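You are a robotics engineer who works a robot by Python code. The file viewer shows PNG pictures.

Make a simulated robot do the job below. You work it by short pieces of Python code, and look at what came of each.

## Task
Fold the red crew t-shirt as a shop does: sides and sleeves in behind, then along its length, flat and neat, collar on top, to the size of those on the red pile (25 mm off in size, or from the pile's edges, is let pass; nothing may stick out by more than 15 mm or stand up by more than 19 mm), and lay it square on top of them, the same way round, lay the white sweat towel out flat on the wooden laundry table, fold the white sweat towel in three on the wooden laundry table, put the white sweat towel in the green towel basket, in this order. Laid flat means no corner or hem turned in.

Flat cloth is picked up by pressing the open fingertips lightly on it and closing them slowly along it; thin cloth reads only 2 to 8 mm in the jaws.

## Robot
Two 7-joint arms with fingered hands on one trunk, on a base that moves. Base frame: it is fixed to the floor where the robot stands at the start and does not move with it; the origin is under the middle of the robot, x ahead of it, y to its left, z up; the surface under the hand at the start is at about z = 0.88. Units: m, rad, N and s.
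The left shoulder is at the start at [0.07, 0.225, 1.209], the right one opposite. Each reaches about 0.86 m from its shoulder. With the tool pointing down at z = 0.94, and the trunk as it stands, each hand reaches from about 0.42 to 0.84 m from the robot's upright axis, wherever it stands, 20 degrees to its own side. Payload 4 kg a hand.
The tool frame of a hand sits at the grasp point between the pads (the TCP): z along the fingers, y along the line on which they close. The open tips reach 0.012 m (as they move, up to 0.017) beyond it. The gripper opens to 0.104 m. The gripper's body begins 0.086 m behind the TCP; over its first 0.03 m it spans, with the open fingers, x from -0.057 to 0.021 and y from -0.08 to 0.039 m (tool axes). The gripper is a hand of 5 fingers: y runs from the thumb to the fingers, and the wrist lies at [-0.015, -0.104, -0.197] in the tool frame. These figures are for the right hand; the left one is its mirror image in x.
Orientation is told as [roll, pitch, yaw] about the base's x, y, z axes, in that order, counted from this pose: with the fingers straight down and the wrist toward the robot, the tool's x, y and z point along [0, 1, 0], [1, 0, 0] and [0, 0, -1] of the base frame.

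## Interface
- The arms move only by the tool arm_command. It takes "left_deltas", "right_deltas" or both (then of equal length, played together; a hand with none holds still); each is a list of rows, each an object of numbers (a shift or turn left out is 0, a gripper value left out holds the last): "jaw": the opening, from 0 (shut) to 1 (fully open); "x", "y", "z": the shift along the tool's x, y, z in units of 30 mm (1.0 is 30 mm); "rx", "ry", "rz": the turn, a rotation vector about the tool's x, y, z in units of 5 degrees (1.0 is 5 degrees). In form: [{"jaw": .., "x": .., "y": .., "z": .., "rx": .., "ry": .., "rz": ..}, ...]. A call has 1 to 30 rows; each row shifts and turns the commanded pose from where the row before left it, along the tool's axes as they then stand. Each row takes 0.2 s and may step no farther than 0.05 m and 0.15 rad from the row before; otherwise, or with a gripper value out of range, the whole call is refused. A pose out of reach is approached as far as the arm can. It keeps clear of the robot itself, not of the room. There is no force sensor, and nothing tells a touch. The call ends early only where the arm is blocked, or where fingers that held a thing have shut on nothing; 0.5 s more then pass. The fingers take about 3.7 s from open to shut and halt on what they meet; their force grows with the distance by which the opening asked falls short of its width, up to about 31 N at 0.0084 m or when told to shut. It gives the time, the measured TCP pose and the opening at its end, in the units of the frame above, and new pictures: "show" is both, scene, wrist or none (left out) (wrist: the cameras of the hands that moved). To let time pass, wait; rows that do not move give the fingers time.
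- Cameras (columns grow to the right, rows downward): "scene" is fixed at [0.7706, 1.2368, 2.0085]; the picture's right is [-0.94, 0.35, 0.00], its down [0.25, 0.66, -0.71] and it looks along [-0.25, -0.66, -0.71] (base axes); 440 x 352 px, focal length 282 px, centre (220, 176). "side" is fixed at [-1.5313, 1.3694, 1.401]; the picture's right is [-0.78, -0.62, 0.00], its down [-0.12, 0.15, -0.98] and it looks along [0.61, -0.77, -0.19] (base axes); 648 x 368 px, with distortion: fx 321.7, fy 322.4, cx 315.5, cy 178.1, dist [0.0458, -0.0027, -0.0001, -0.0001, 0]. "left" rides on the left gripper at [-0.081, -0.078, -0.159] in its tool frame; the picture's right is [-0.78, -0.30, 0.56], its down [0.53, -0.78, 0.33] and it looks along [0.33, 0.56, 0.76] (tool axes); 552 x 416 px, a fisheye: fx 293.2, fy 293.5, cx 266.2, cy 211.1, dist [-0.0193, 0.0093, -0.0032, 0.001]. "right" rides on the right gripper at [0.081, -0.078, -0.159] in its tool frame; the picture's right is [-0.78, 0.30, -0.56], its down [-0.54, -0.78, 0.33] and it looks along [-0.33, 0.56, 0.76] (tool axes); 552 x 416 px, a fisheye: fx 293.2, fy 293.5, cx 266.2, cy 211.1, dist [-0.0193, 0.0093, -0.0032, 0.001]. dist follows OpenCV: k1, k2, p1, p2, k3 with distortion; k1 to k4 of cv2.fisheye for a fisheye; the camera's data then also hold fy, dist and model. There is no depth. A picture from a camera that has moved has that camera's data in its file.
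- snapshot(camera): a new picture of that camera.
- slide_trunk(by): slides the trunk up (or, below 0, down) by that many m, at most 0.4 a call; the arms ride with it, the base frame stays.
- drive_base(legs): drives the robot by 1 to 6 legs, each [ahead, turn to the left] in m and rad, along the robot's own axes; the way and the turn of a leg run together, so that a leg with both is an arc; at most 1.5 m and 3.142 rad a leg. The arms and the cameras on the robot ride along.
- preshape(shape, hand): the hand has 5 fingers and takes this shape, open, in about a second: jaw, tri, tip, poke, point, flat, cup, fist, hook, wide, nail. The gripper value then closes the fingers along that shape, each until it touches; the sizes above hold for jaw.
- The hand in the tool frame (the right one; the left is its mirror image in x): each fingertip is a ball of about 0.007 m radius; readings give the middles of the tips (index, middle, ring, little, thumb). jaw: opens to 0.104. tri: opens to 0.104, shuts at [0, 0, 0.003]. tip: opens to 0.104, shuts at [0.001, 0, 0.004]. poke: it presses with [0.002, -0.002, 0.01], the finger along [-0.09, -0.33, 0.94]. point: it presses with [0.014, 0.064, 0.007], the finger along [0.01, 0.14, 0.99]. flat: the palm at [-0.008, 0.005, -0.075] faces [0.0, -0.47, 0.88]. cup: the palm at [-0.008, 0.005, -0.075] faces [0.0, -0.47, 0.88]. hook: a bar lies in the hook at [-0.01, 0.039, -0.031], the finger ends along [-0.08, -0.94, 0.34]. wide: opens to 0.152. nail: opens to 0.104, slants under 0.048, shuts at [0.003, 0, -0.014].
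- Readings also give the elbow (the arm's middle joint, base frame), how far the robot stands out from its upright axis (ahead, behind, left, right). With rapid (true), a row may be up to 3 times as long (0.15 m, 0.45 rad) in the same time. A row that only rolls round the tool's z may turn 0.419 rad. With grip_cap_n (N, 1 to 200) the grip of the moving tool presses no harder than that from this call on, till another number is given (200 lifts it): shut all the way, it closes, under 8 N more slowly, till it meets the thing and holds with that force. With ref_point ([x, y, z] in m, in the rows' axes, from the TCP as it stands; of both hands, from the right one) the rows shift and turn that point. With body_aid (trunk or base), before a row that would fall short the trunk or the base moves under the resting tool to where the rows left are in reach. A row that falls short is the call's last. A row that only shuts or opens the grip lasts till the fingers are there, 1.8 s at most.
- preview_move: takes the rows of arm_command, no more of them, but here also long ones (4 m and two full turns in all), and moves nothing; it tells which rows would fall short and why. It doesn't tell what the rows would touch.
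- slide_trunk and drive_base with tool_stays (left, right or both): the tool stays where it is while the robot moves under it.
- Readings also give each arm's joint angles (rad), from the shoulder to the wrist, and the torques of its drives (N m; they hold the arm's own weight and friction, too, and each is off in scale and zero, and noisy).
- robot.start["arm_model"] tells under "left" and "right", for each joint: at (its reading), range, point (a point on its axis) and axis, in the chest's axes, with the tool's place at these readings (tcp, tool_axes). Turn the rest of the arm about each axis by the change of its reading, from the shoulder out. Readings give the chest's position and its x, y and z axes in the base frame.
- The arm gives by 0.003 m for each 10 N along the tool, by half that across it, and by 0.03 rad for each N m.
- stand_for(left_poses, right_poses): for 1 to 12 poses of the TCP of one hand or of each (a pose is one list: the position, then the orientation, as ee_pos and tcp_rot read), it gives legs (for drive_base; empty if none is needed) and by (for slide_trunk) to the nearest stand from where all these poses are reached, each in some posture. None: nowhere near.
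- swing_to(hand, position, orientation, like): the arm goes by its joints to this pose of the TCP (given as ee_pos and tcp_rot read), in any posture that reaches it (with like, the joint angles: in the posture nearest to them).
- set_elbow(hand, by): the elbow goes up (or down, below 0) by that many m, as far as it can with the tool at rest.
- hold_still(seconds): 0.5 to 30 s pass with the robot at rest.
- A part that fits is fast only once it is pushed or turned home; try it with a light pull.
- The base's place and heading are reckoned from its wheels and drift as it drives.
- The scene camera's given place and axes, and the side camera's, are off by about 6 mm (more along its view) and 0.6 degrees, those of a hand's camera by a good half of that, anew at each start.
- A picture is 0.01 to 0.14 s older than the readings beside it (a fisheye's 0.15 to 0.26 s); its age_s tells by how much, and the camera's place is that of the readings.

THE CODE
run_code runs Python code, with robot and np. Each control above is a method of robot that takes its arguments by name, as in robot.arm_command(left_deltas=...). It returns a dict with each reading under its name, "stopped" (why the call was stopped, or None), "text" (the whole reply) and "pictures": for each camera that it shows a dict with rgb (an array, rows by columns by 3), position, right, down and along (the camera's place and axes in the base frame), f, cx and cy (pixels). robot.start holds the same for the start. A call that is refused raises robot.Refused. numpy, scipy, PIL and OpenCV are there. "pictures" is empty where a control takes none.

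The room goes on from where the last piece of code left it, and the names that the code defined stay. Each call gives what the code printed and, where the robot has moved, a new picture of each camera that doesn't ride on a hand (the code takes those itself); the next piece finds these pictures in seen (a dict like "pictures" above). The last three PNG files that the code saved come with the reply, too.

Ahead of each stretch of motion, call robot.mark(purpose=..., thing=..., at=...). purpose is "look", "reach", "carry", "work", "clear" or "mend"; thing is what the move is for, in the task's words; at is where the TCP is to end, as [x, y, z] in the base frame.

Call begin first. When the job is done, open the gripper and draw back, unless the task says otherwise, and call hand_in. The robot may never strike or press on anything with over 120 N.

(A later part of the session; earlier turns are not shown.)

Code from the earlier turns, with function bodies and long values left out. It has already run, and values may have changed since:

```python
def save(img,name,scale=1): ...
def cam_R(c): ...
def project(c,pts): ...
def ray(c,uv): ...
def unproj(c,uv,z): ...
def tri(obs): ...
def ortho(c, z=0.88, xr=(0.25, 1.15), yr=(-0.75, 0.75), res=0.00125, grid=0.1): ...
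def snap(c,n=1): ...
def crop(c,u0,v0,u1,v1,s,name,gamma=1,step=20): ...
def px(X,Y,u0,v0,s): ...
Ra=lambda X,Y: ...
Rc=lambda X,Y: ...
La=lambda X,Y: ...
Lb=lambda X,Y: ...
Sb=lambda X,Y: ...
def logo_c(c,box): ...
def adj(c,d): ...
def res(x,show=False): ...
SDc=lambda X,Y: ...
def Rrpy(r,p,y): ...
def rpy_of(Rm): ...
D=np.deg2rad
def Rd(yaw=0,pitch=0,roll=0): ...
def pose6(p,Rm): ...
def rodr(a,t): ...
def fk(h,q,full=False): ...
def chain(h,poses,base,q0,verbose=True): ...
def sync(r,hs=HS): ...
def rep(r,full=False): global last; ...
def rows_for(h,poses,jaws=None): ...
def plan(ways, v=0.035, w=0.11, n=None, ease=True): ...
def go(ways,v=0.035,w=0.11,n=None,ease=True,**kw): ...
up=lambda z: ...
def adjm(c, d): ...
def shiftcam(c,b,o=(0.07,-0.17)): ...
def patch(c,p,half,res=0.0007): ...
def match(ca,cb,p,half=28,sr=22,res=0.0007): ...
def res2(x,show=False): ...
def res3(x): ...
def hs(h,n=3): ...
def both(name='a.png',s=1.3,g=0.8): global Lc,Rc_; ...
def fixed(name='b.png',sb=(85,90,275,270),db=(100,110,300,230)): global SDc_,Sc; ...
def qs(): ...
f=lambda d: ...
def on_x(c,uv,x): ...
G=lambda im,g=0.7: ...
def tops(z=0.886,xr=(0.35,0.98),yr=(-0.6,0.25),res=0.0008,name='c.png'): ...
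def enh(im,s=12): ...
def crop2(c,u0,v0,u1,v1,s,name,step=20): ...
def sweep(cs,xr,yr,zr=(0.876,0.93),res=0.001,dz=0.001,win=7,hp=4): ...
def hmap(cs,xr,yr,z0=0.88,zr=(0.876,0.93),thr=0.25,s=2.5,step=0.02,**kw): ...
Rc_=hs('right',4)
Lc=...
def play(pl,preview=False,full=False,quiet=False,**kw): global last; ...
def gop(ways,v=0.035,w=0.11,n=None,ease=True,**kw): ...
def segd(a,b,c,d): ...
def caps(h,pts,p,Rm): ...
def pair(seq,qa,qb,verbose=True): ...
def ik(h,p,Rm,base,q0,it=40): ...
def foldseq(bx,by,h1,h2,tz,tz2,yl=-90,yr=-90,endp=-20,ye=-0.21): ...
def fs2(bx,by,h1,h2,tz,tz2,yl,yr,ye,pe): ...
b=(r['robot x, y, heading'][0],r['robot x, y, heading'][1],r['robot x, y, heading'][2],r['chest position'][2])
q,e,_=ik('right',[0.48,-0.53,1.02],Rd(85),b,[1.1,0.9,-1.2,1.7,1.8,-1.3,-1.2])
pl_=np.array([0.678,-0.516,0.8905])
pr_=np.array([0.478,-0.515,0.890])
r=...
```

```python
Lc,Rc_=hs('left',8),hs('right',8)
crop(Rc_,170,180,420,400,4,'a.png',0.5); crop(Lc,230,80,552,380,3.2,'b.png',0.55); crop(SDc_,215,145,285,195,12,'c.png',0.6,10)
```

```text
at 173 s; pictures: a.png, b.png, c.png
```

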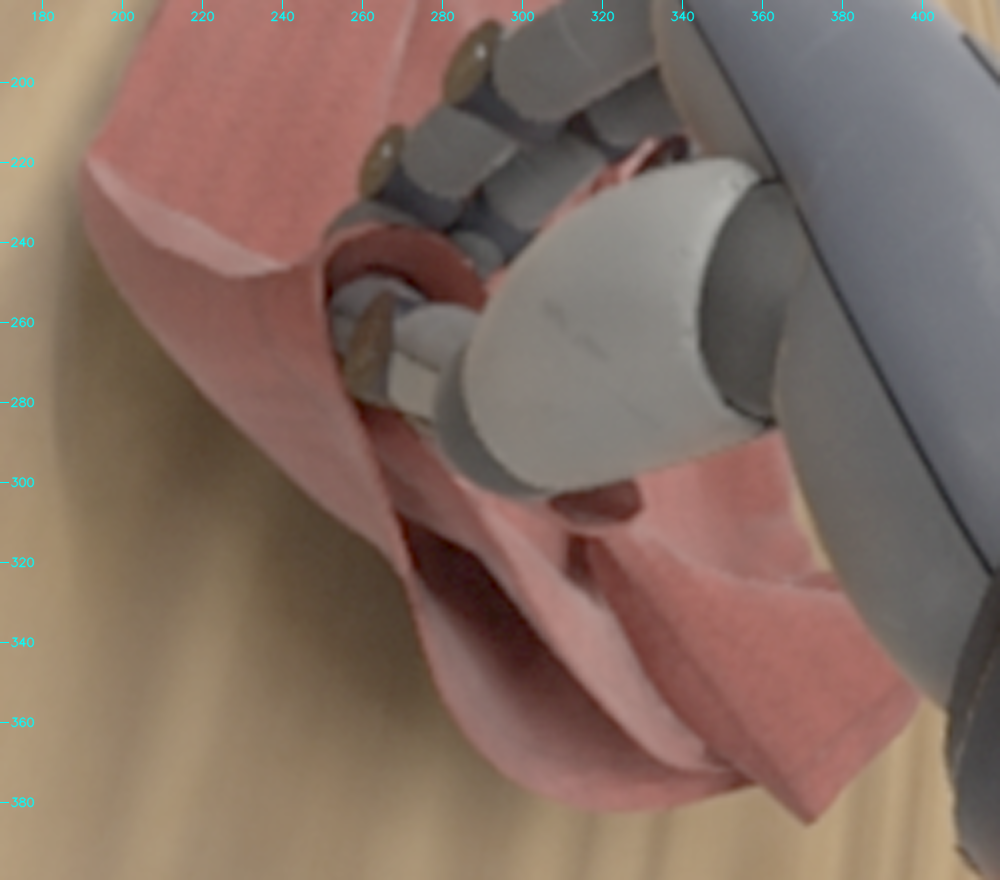

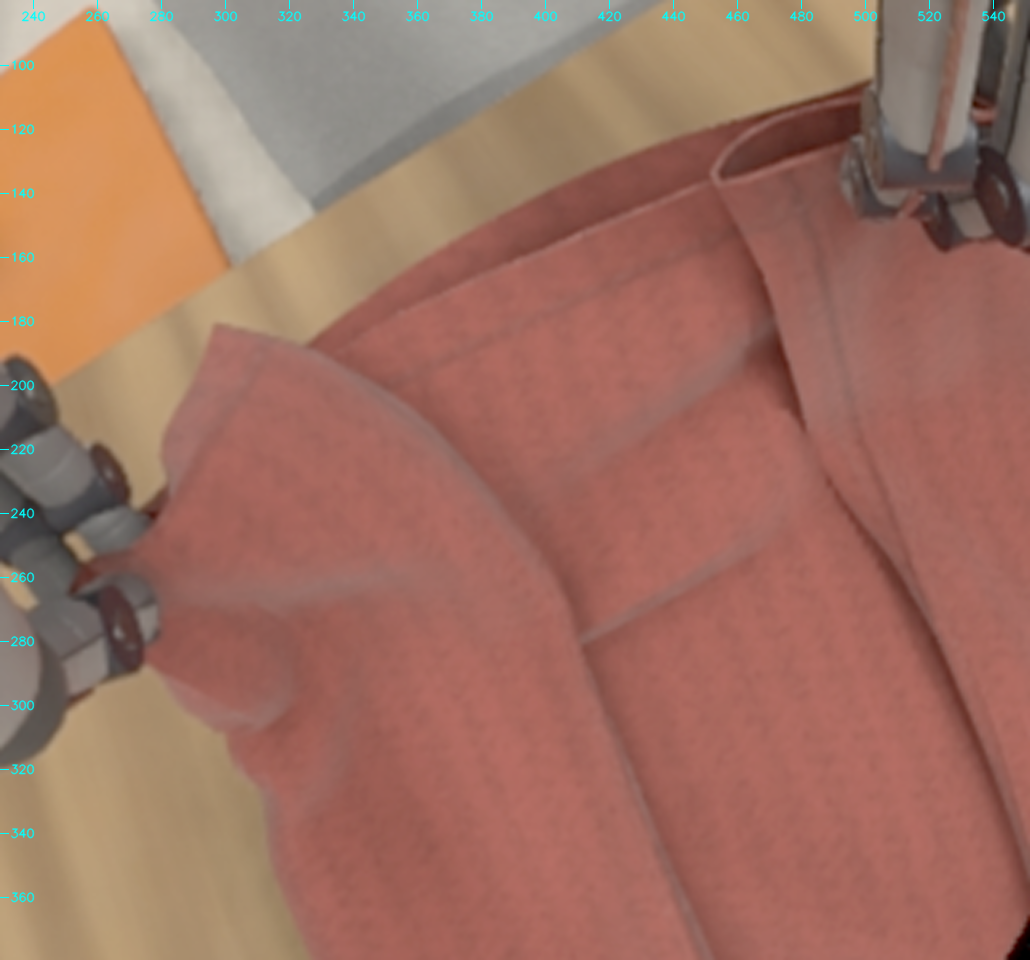

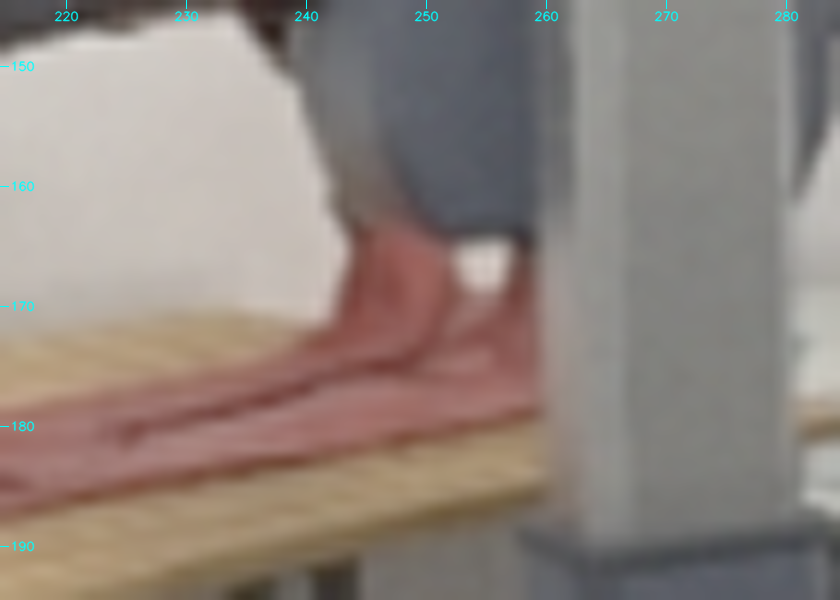

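```python
robot.mark(purpose='mend',thing='red crew t-shirt',at=[0.695,-0.505,0.95])
r=gop({'left':[([0.688,-0.497,0.935],Rd(-85,0)),([0.682,-0.514,0.904],Rd(-85,3))],'right':[([0.468,-0.497,0.935],Rd(88,0)),([0.474,-0.514,0.904],Rd(88,0))]},v=0.02,quiet=True)
r=gop({'left':[([0.682,-0.526,0.906],Rd(-85,3),0.28),([0.683,-0.528,0.945],Rd(-80,3),0.4),([0.695,-0.505,0.965],Rd(-25,5),0.4)],
       'right':[([0.474,-0.526,0.906],Rd(88,0),0.28),([0.473,-0.528,0.945],Rd(82,0),0.4),([0.47,-0.505,0.965],Rd(25,-5),0.4)]},v=0.025,w=0.13)
both()
save(G(np.hstack([ortho(c,0.886,(0.40,0.78),(-0.60,-0.30),0.0005,0.02) for c in (Lc,Rc_)]),0.6),'c.png')
```

```text
8 rows: every row is in reach
17 rows: every row is in reach
t 179.5 stopped None base [0.1387, -0.1699, -0.349] chest z 1.2497
  l [ 0.696  -0.5048  0.9648] [  0.    4.8 -25. ] w 0.0406 err mm [ 1.   0.2 -0.2] deg [-0.1 -0.2  0. ]
  r [ 0.4691 -0.5056  0.9643] [-0.1 -5.1 25.2] w 0.0406 err mm [-0.9 -0.6 -0.7] deg [-0.1 -0.1  0.2]
at 179 s; pictures: scene, side, a.png, c.png
```

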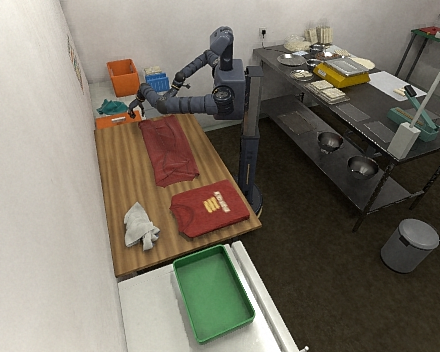

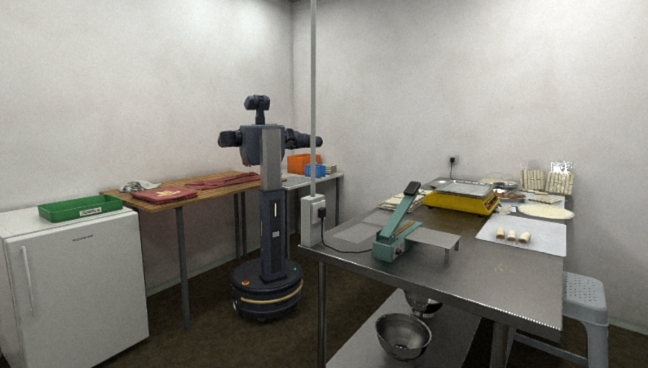

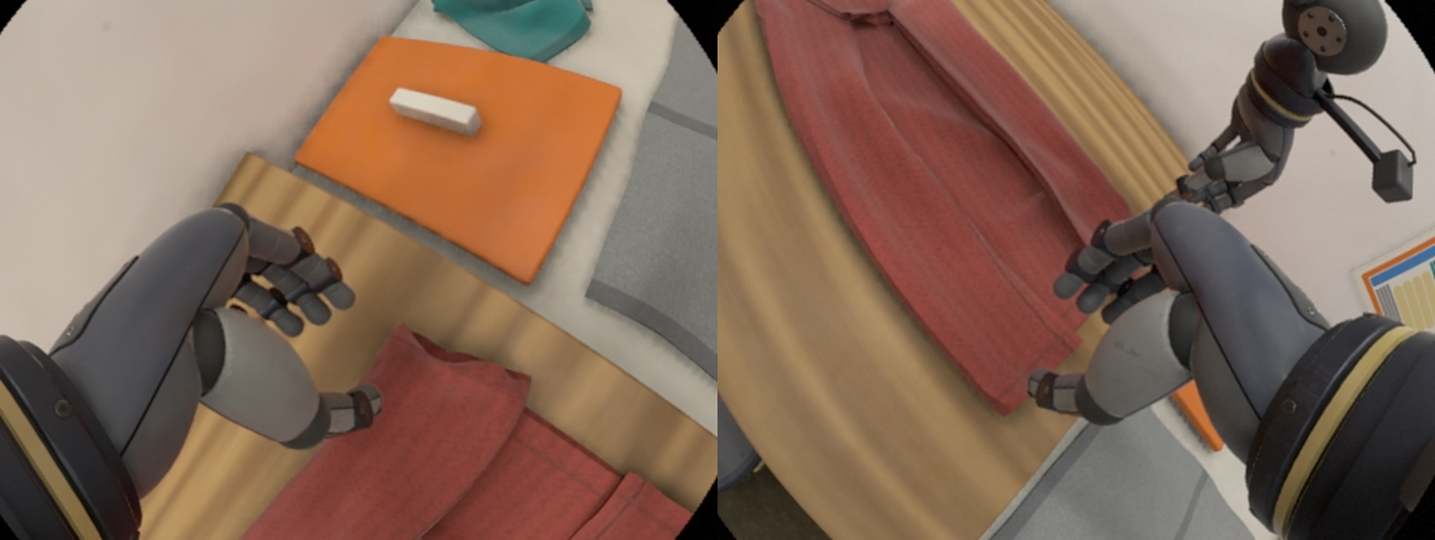

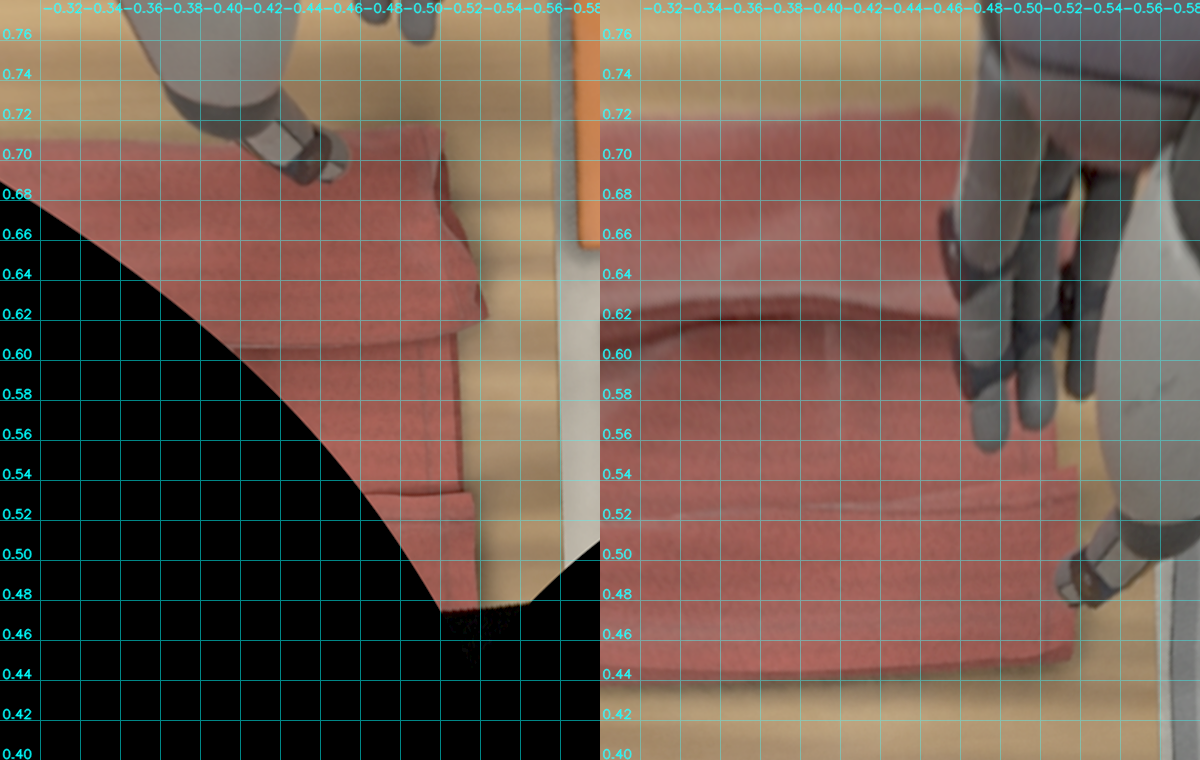

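```python
robot.mark(purpose='reach',thing='red crew t-shirt',at=[0.70,-0.492,0.891])
pl_=np.array([0.700,-0.492,0.8905]); pr_=np.array([0.464,-0.505,0.890])
r=gop({'left':[(pl_,Rd(-25,6),0.4)],'right':[(pr_,Rd(25,-7),0.4)]},v=0.02)
r=go({'left':[(pl_+[-0.003,0,0],Rd(-25,11),0.0)],'right':[(pr_+[0.003,0,-0.001],Rd(25,-13),0.0)]},n=8,ease=False,grip_cap_n=12)
both('c.png')
robot.mark(purpose='work',thing='red crew t-shirt',at=[0.70,0.08,0.92])
r=gop({'left':[([0.702,-0.478,0.93],Rd(-30,8)),([0.706,-0.435,0.99],Rd(-42,3))],'right':[([0.462,-0.49,0.93],Rd(30,-8)),([0.458,-0.447,0.99],Rd(42,-3))]},v=0.02,full=True)
both(); crop(adjm(Rc_,np.zeros(6)),130,120,420,400,3,'b.png',0.55)
```

```text
6 rows: every row is in reach
t 181.1 stopped None base [0.1387, -0.1699, -0.349] chest z 1.2495
  l [ 0.7004 -0.4924  0.8944] [  0.2   5.5 -25.2] w 0.0413 err mm [ 0.4 -0.4  3.9] deg [-0.  -0.5 -0.2]
  r [ 0.4624 -0.5049  0.895 ] [-0.2 -6.4 25.3] w 0.041 err mm [-1.6  0.1  5. ] deg [-0.5  0.4  0.2]
t 183.2 stopped None base [0.1387, -0.1699, -0.349] chest z 1.2491
  l [ 0.6983 -0.4916  0.8924] [  0.2  10.8 -25.2] w 0.0137 err mm [1.3 0.4 1.9] deg [ 0.1 -0.3 -0.3]
  r [ 0.4655 -0.5043  0.8914] [ -0.1 -13.2  25.2] w 0.014 err mm [-1.5  0.7  2.4] deg [-0.  -0.2  0.2]
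8 rows: every row is in reach
t 185.6 stopped None base [0.1387, -0.1699, -0.349] chest z 1.2497
  l [ 0.7071 -0.4346  0.9906] [  0.4   2.9 -41.6] w 0.0109 err mm [1.1 0.4 0.6] deg [ 0.2 -0.3  0.4]
     q [1.419, 0.19, -1.522, 1.33, 0.979, -1.141, 0.857] tq [16.34, -0.57, 7.95, 0.19, -0.64, 0.37, -0.12]
     tips [[-0.0062, 0.0105, 0.0026], [0.0112, 0.0087, 0.0019], [0.0286, 0.007, 0.0006], [0.0429, 0.0109, -0.0127], [-0.0009, -0.0039, -0.0003]]
  r [ 0.4572 -0.4478  0.9892] [ 0.1 -2.6 42.2] w 0.0101 err mm [-0.8 -0.8 -0.8] deg [-0.2  0.4  0.2]
     q [1.059, 1.192, -1.262, 2.314, 1.314, -0.878, 0.014] tq [9.06, 2.84, 6.77, 1.22, 0.0, 0.77, 0.04]
     tips [[0.0059, 0.0107, 0.0041], [-0.0107, 0.0118, 0.0029], [-0.0282, 0.0079, 0.0011], [-0.0423, 0.0094, -0.012], [0.0016, -0.004, -0.0004]]
at 186 s; pictures: scene, side, c.png, a.png, b.png
```

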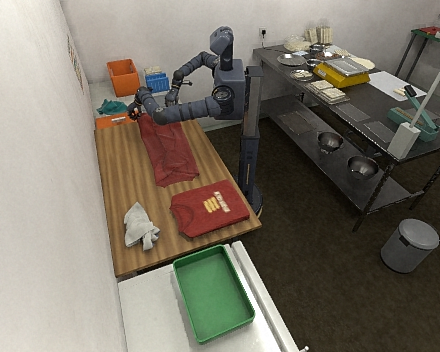

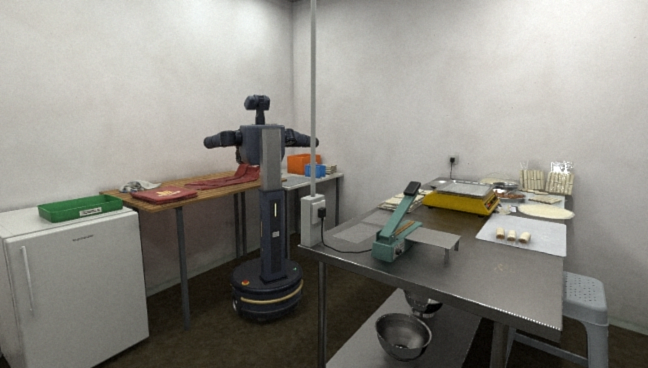

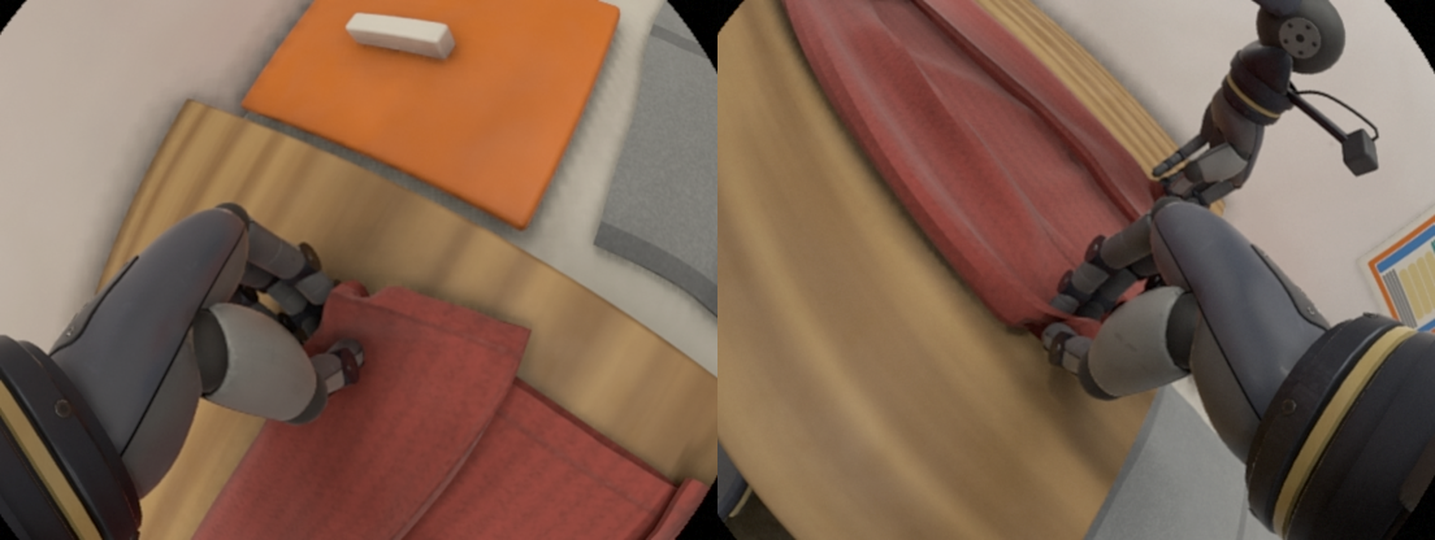

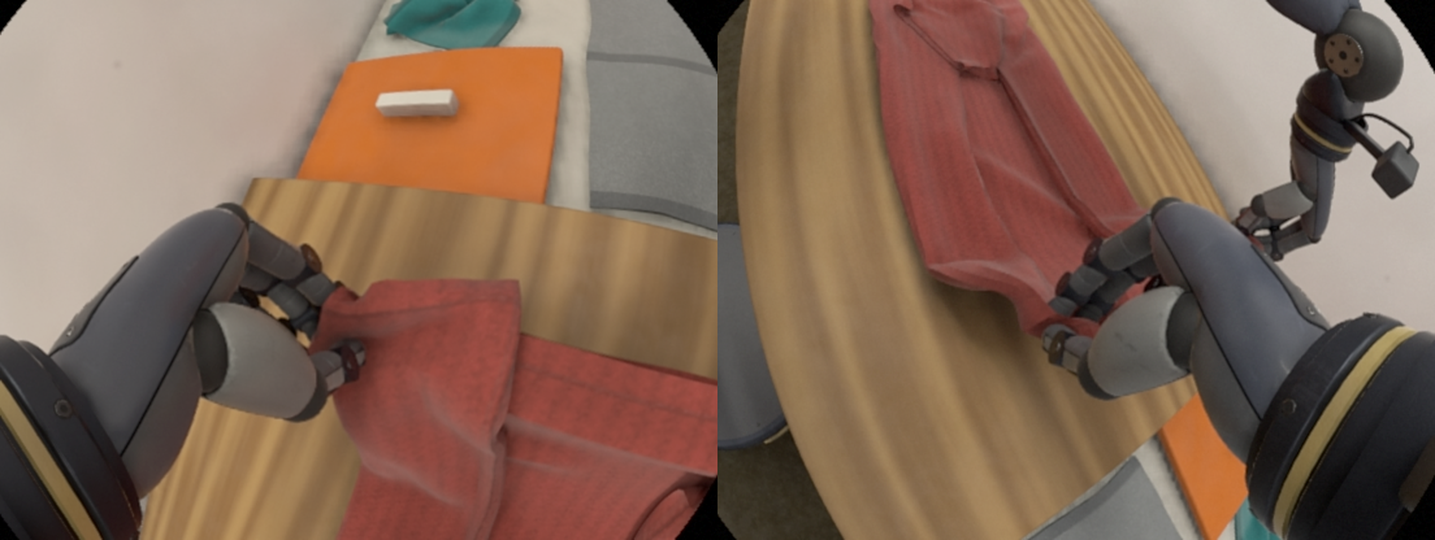

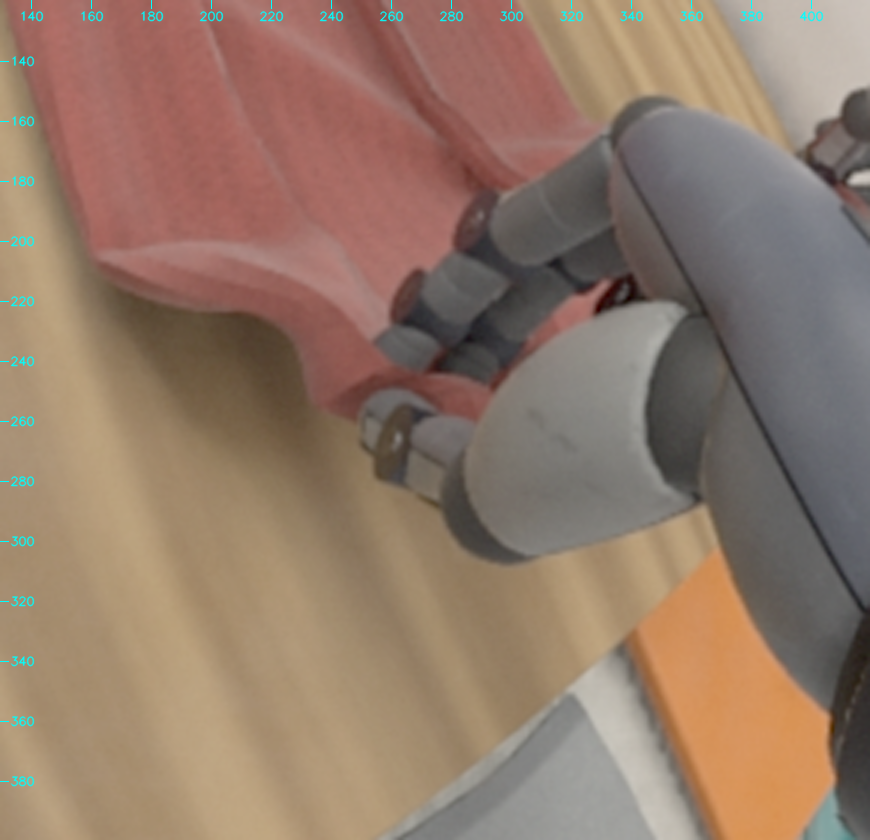

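```python
r=gop({'left':[([0.702,-0.34,1.08],Rd(-58,0)),([0.702,-0.225,1.175],Rd(-74,0))],'right':[([0.461,-0.35,1.08],Rd(60,0)),([0.461,-0.232,1.178],Rd(78,0))]},v=0.028)
r=robot.drive_base(legs=[[0,D(29)]],tool_stays='both'); rep(r,True); print(r['text'].split('time:')[0]); sync(r)
both(); fixed()
```

```text
13 rows: every row is in reach
t 189.0 stopped None base [0.1387, -0.1699, -0.349] chest z 1.2502
  l [ 0.703  -0.2253  1.1756] [  0.2  -0.2 -74. ] w 0.0066 err mm [ 1.  -0.3  0.6] deg [-0.2 -0.3 -0. ]
  r [ 0.461  -0.2322  1.1766] [ 0.  -0.1 77.9] w 0.0082 err mm [ 0.  -0.2 -1.4] deg [ 0.1 -0.  -0.1]
t 194.2 stopped None base [0.1351, -0.1716, 0.162] chest z 1.2485
  l [ 0.7027 -0.224   1.1756] [  0.    0.  -73.9] w 0.0066 err mm [0.7 1.  0.6] deg [0.  0.  0.1]
     q [1.649, 0.035, -1.269, 1.129, 1.731, -1.269, -0.354] tq [15.76, 0.86, 7.47, -0.12, 0.18, 0.83, -0.08]
     tips [[-0.0063, 0.0104, 0.0045], [0.0104, 0.009, 0.0038], [0.0277, 0.0055, -0.0002], [0.0428, 0.0072, -0.0125], [-0.0006, -0.0046, 0.0008]]
  r [ 0.4615 -0.2314  1.1761] [ 0.   0.  78.4] w 0.0082 err mm [ 0.5  0.6 -1.9] deg [0.  0.  0.4]
     q [1.55, 1.03, -0.97, 2.468, 1.847, -1.314, 0.304] tq [9.56, -1.46, 5.63, -2.87, -0.22, 0.69, 0.02]
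     tips [[0.0059, 0.0107, 0.0041], [-0.0111, 0.0109, 0.0029], [-0.0279, 0.0059, 0.0013], [-0.0424, 0.0098, -0.012], [0.0022, -0.0043, 0.0013]]
at 194 s; pictures: scene, side, a.png, b.png
```

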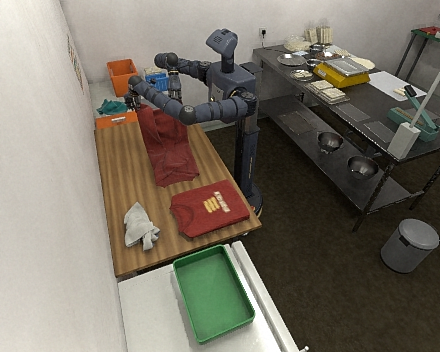

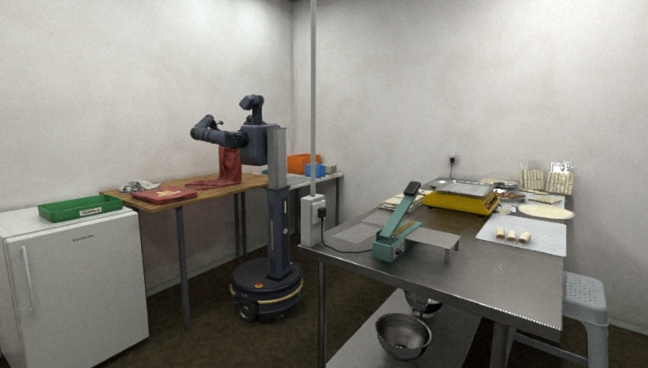

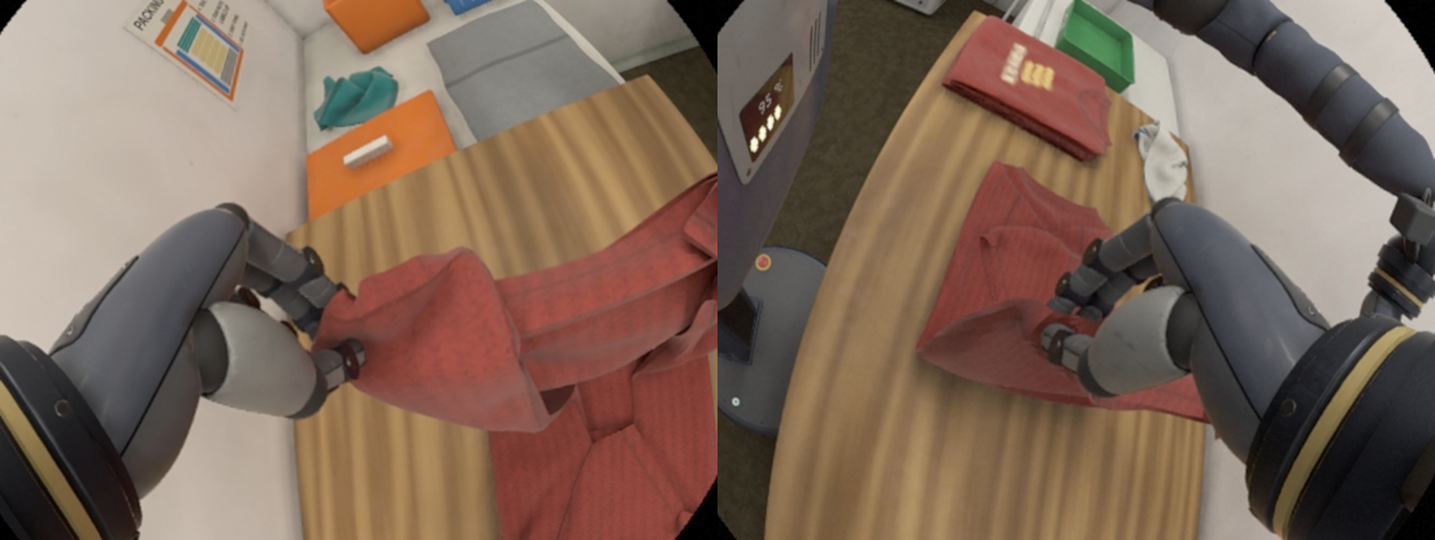

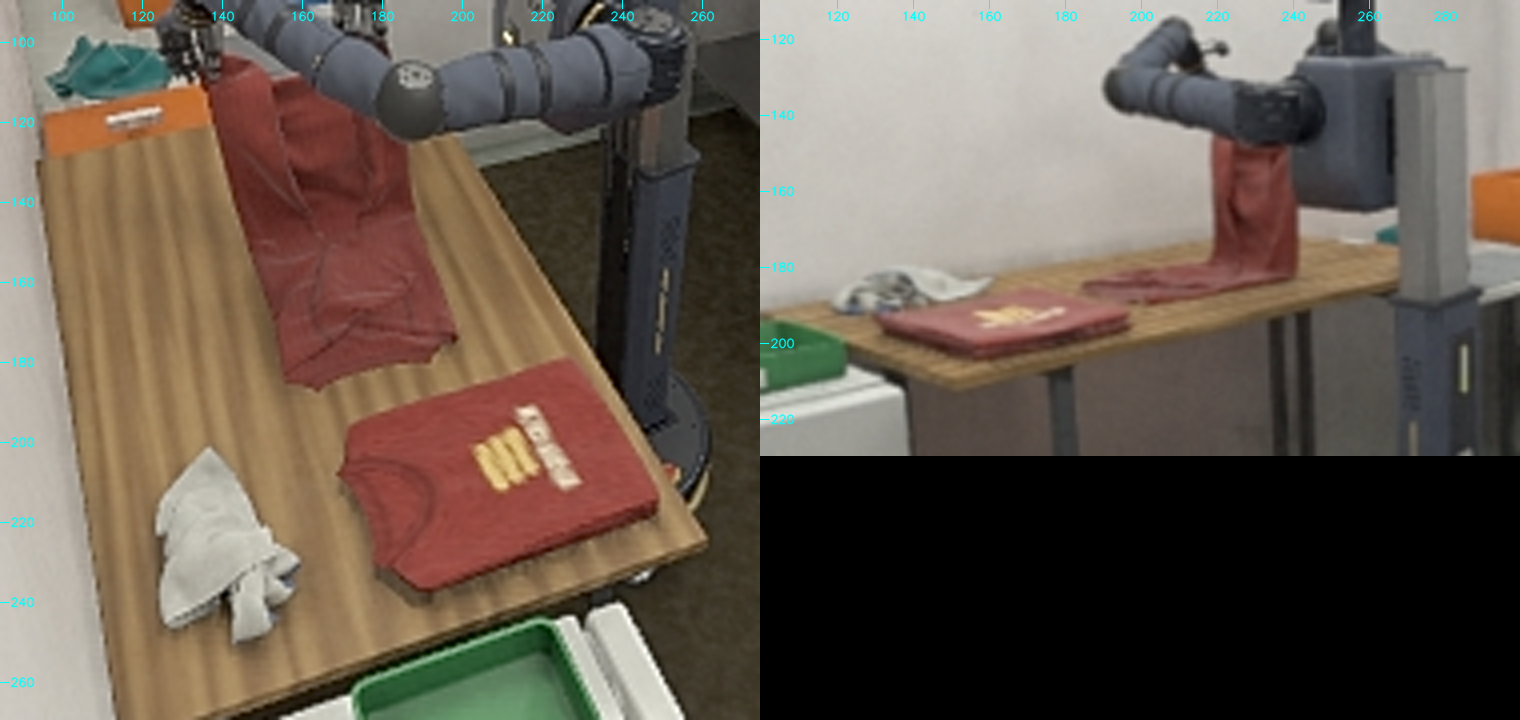

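```python
ways={'left':[([0.703,-0.10,1.105],Rd(-88,-5)),([0.704,0.0,1.005],Rd(-100,-14)),([0.705,0.06,0.935],Rd(-108,-20))],
      'right':[([0.465,-0.10,1.108],Rd(90,6)),([0.468,0.002,1.007],Rd(102,16)),([0.470,0.062,0.935],Rd(110,22))]}
r=gop(ways,v=0.026,full=True)
both(); fixed(); tops(z=0.895,xr=(0.38,0.8),yr=(-0.3,0.25),res=0.0006)
```

```text
17 rows: every row is in reach
t 198.3 stopped None base [0.1351, -0.1716, 0.162] chest z 1.2485
  l [0.7048 0.0595 0.9348] [  -0.1  -20.  -108. ] w 0.0066 err mm [-0.2 -0.5 -0.2] deg [ 0.   0.1 -0. ]
     q [1.258, 0.187, -1.11, 0.244, 2.007, -1.815, -1.995] tq [16.7, 1.5, 2.5, 2.48, 0.99, -0.46, 0.01]
     tips [[-0.0063, 0.0104, 0.0045], [0.0115, 0.0094, 0.004], [0.0277, 0.0055, -0.0002], [0.0428, 0.0072, -0.0125], [-0.0006, -0.0046, 0.0008]]
  r [0.4695 0.0625 0.9353] [  0.1  21.9 110.2] w 0.0074 err mm [-0.5  0.5  0.3] deg [0.1 0.1 0.1]
     q [1.339, -0.159, -1.621, 1.461, 1.381, -1.272, -0.136] tq [15.4, -2.94, 7.99, 1.49, -0.15, 0.47, 0.09]
     tips [[0.0059, 0.0107, 0.0041], [-0.0107, 0.0114, 0.0046], [-0.0279, 0.0059, 0.0013], [-0.0423, 0.0081, -0.0122], [0.0022, -0.0043, 0.0013]]
at 199 s; pictures: scene, side, a.png, b.png, c.png
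```

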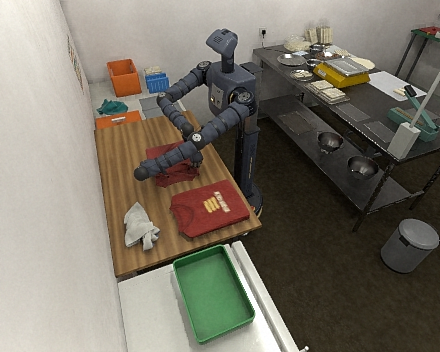

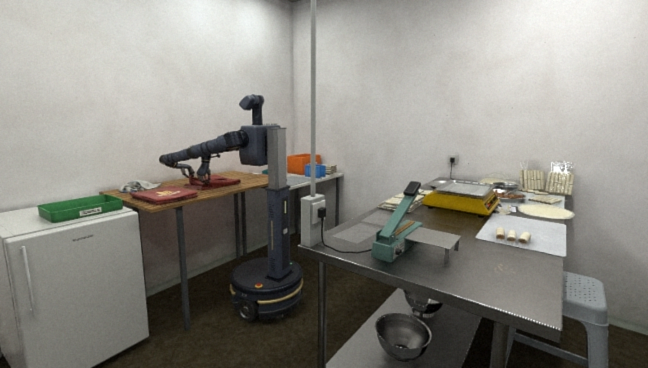

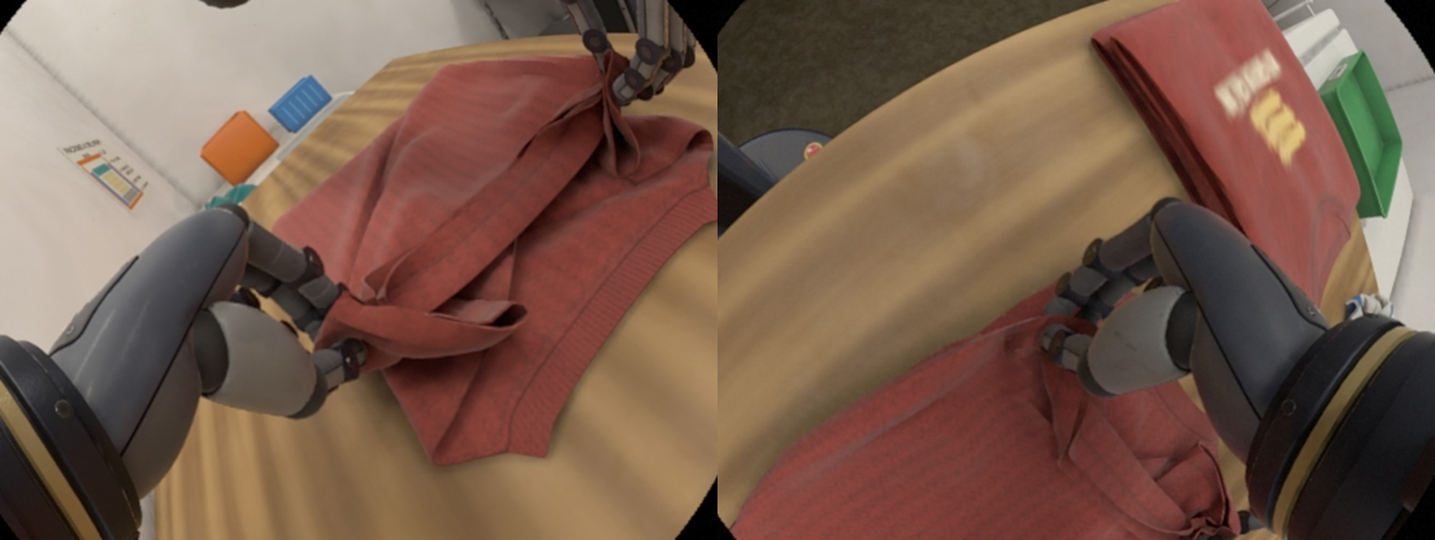

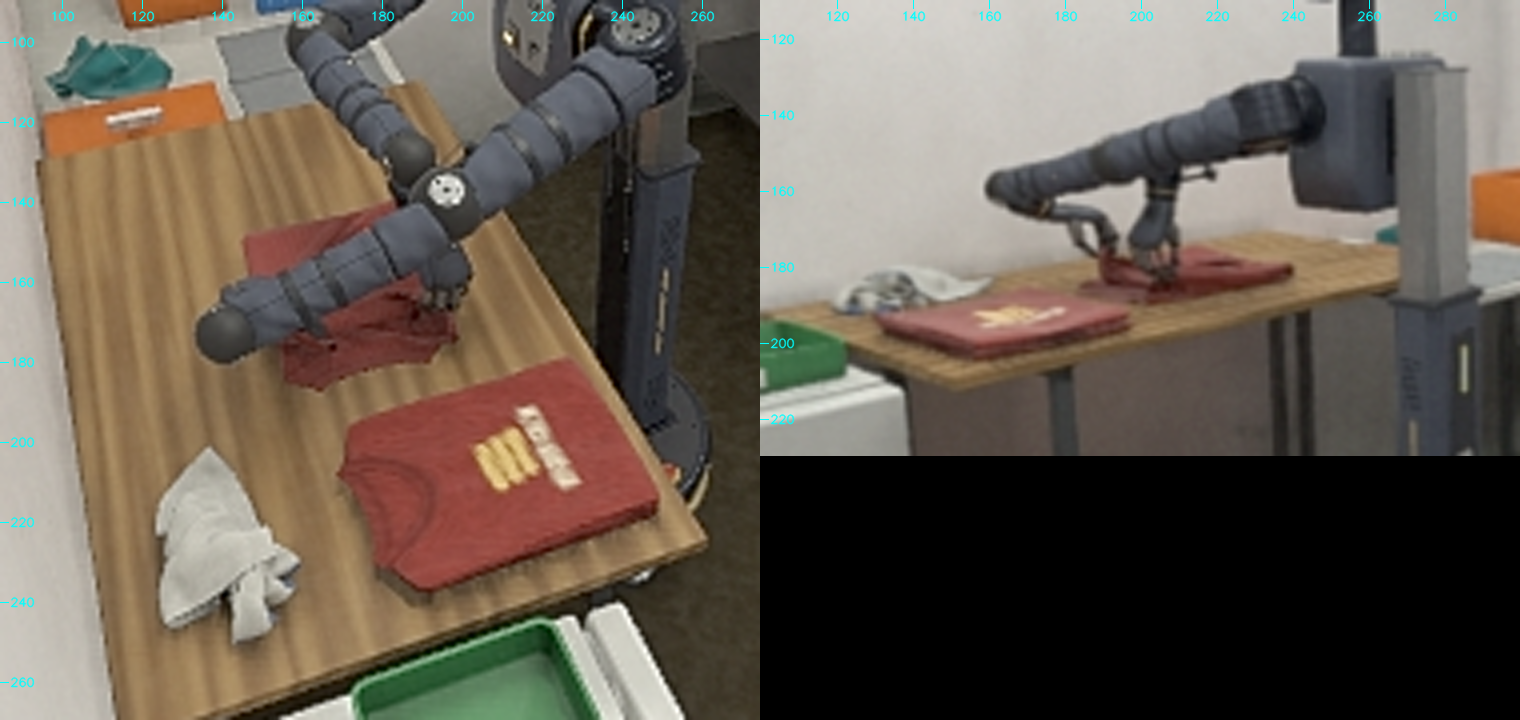

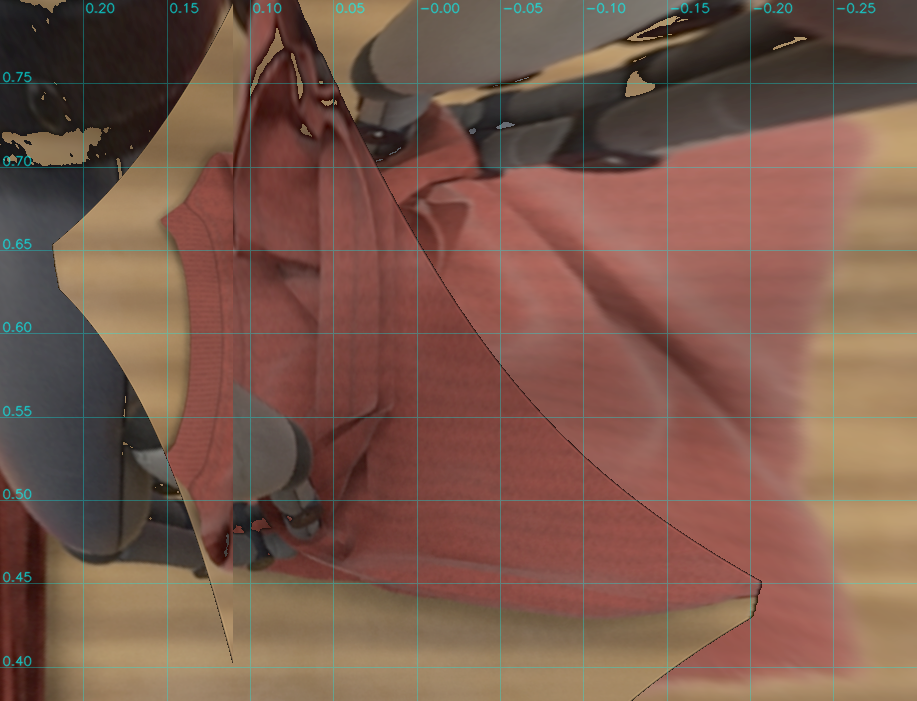

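```python
ways={'left':[([0.702,0.092,0.922],Rd(-118,-2))],'right':[([0.472,0.096,0.922],Rd(135,25))]}
pr=go(ways,v=0.012,w=0.07,preview=True)
ways2={'left':[([0.702,0.092,0.922],Rd(-130,10))],'right':[([0.472,0.096,0.922],Rd(145,25))]}
pr2=go(ways2,v=0.012,w=0.07,preview=True)
r=go(ways2 if 'every row' in pr2['text'] else ways,v=0.012,w=0.07,full=True) if 'every row' in pr['text']+pr2['text'] else None
both(); fixed()
```

```text
9 rows: every row is in reach
12 rows: every row is in reach
t 202.4 stopped None base [0.1351, -0.1716, 0.162] chest z 1.2475
  l [0.7023 0.0919 0.9222] [   0.     9.9 -129.9] w 0.0066 err mm [ 0.3 -0.1  0.2] deg [-0.1  0.1  0.1]
     q [1.297, 0.351, -1.347, 0.82, 1.731, -1.676, -1.974] tq [16.16, 0.74, 5.5, 1.31, 0.51, -0.33, -0.02]
     tips [[-0.0063, 0.0104, 0.0045], [0.0115, 0.0094, 0.004], [0.0277, 0.0055, -0.0002], [0.0428, 0.0072, -0.0125], [-0.0006, -0.0046, 0.0008]]
  r [0.4718 0.0972 0.9228] [  0.   24.7 144.8] w 0.0074 err mm [-0.2  1.2  0.8] deg [ 0.2  0.2 -0.2]
     q [1.304, -0.344, -1.614, 1.183, 1.48, -1.375, -0.846] tq [14.31, -4.04, 7.63, 1.62, 0.08, 0.31, 0.03]
     tips [[0.0059, 0.0107, 0.0041], [-0.0101, 0.0099, 0.0038], [-0.0279, 0.0059, 0.0013], [-0.0423, 0.0081, -0.0122], [0.0022, -0.0043, 0.0013]]
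at 203 s; pictures: scene, side, a.png, b.png
```

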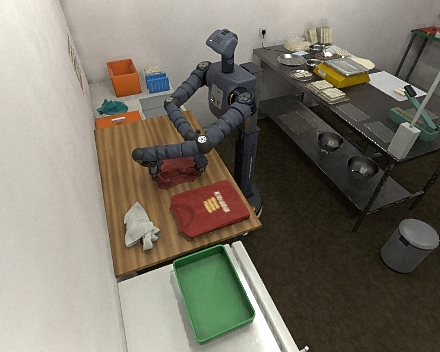

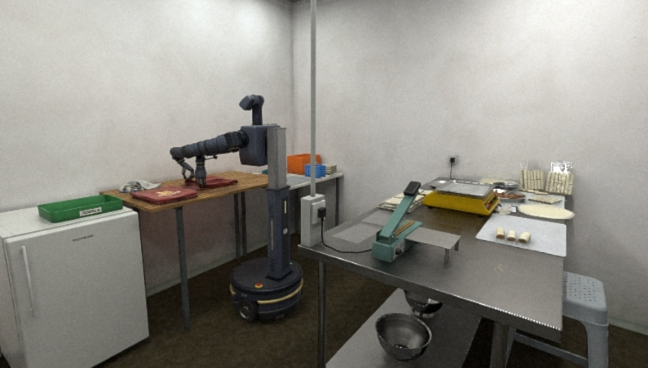

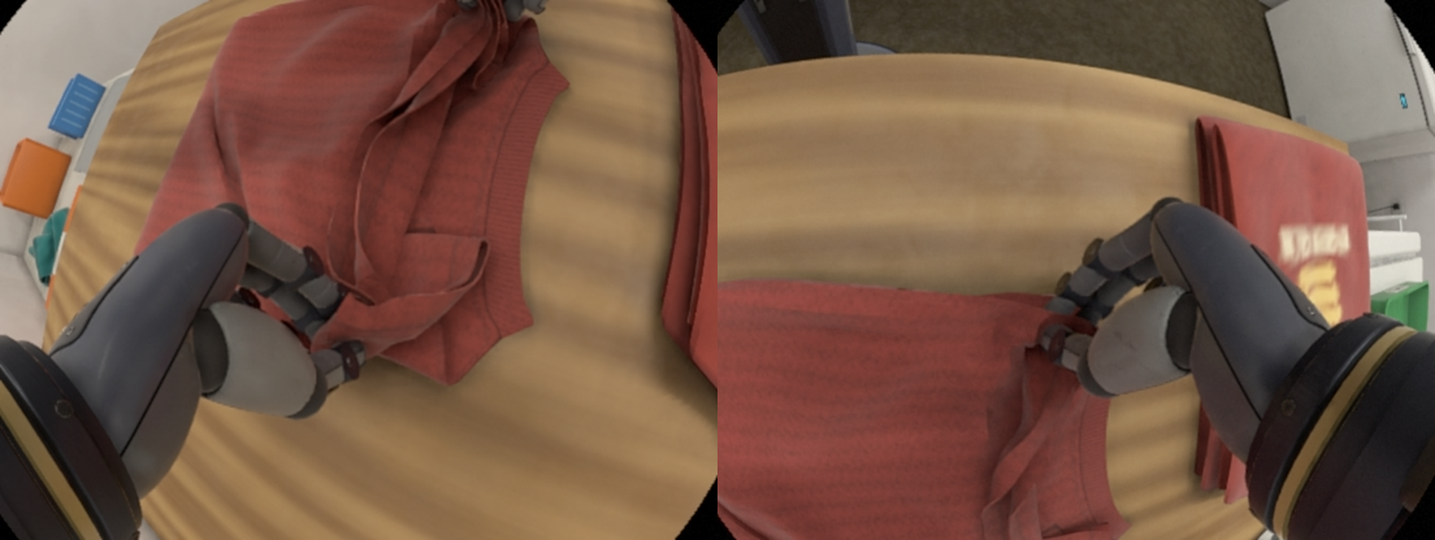

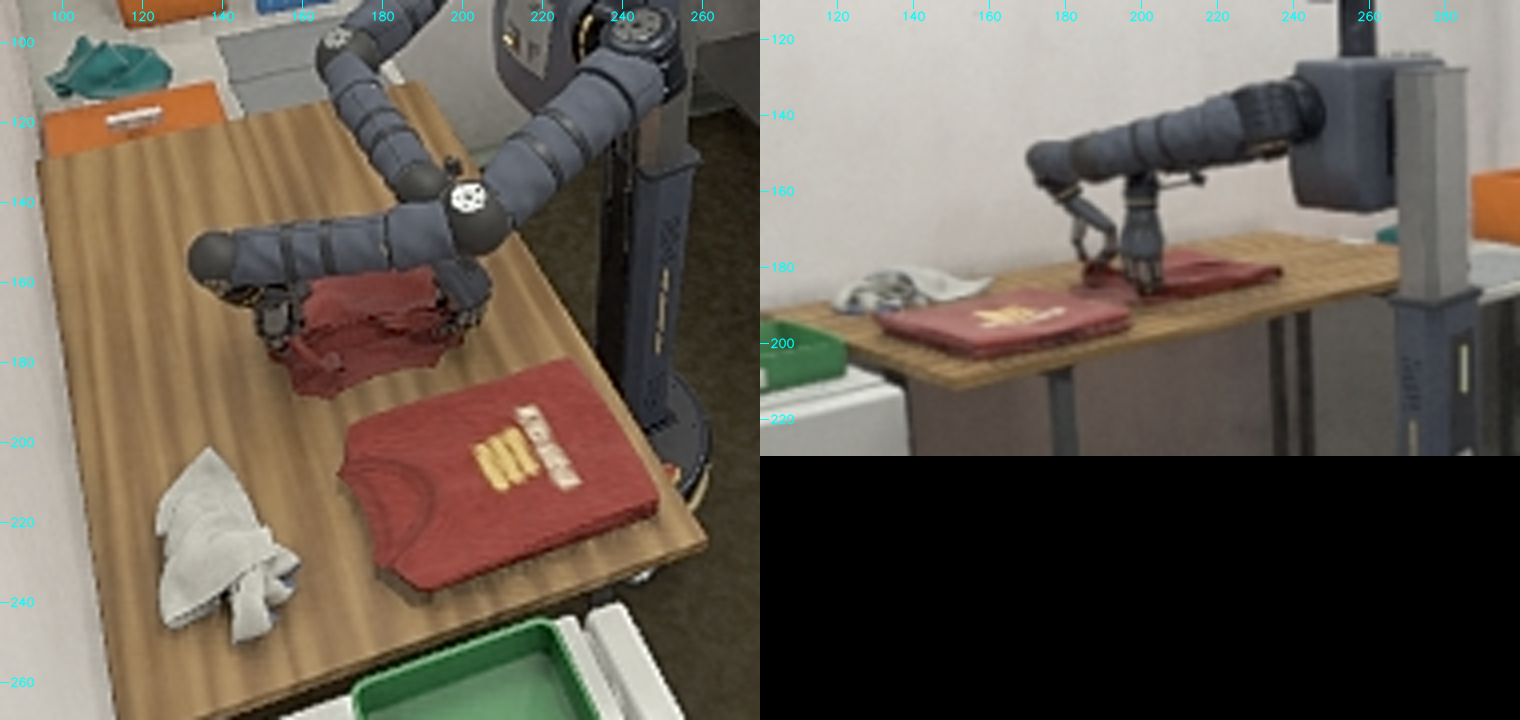

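```python
robot.mark(purpose='clear',thing='red crew t-shirt',at=[0.70,0.05,1.02])
ways={'left':[([0.718,0.10,0.920],Rd(-128,10),0.25),([0.728,0.106,0.935],Rd(-125,10),0.38),([0.72,0.10,0.99],Rd(-110,10),0.4),([0.69,0.07,1.03],Rd(-60,0),0.4)],
      'right':[([0.455,0.102,0.918],Rd(143,25),0.25),([0.446,0.106,0.933],Rd(140,25),0.38),([0.45,0.08,0.99],Rd(125,20),0.4),([0.48,-0.12,1.03],Rd(70,0),0.4)]}
r=gop(ways,v=0.025,w=0.13)
both(); fixed(); tops(z=0.895,xr=(0.38,0.8),yr=(-0.3,0.25),res=0.0006)
```

```text
20 rows: right hand would fall short: row 5, 6, 7 (row 5: the arm would meet the robot's body; short by 0.004 m and 0.0 rad; another posture of the arm reaches the last pose; with body_aid the robot looks for a place from which the rows are in reach)
Traceback (most recent call last):
  File "code64", line 5, in <module>
    r=gop(ways,v=0.025,w=0.13)
  File "code49", line 21, in gop
    if 'every row is in reach' not in pr['text']: raise RuntimeError('preview failed')
                                                  ^^^^^^^^^^^^^^^^^^^^^^^^^^^^^^^^^^^^
RuntimeError: preview failed
at 203 s; pictures: scene, side
```

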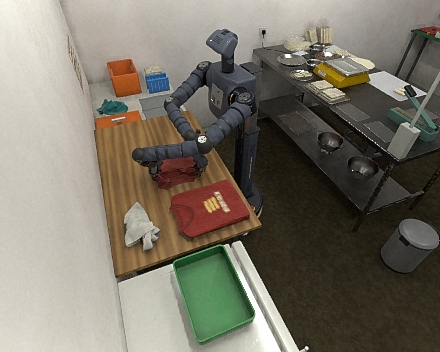

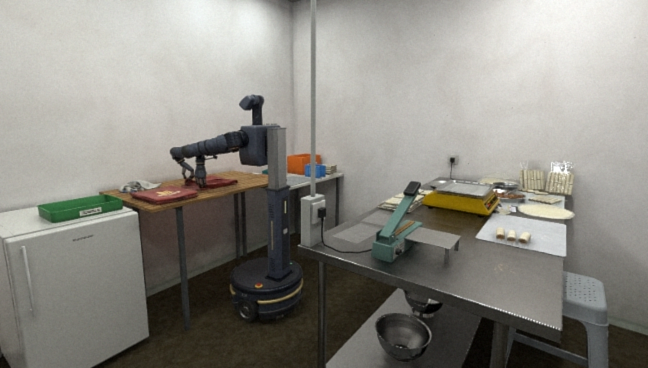

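```python
ways={'left':[([0.718,0.10,0.920],Rd(-128,10),0.25),([0.728,0.106,0.935],Rd(-125,10),0.38),([0.72,0.12,0.99],Rd(-110,5),0.4),([0.69,0.12,1.04],Rd(-60,0),0.4)],
      'right':[([0.455,0.099,0.918],Rd(138,16),0.25),([0.447,0.10,0.933],Rd(130,10),0.38),([0.455,0.06,0.985],Rd(110,0),0.4),([0.49,-0.14,1.03],Rd(60,0),0.4)]}
r=gop(ways,v=0.025,w=0.13)
both(); fixed(); tops(z=0.895,xr=(0.38,0.8),yr=(-0.3,0.25),res=0.0006)
```

```text
21 rows: every row is in reach
t 208.1 stopped None base [0.1351, -0.1716, 0.162] chest z 1.2481
  l [0.6901 0.1195 1.0397] [  0.    0.  -59.9] w 0.0421 err mm [ 0.1 -0.5 -0.3] deg [ 0.  -0.   0.1]
  r [ 0.49   -0.1397  1.0305] [ 0.  -0.3 59.9] w 0.0406 err mm [-0.   0.3  0.5] deg [ 0.2 -0.1 -0.1]
at 208 s; pictures: scene, side, a.png, b.png, c.png
```

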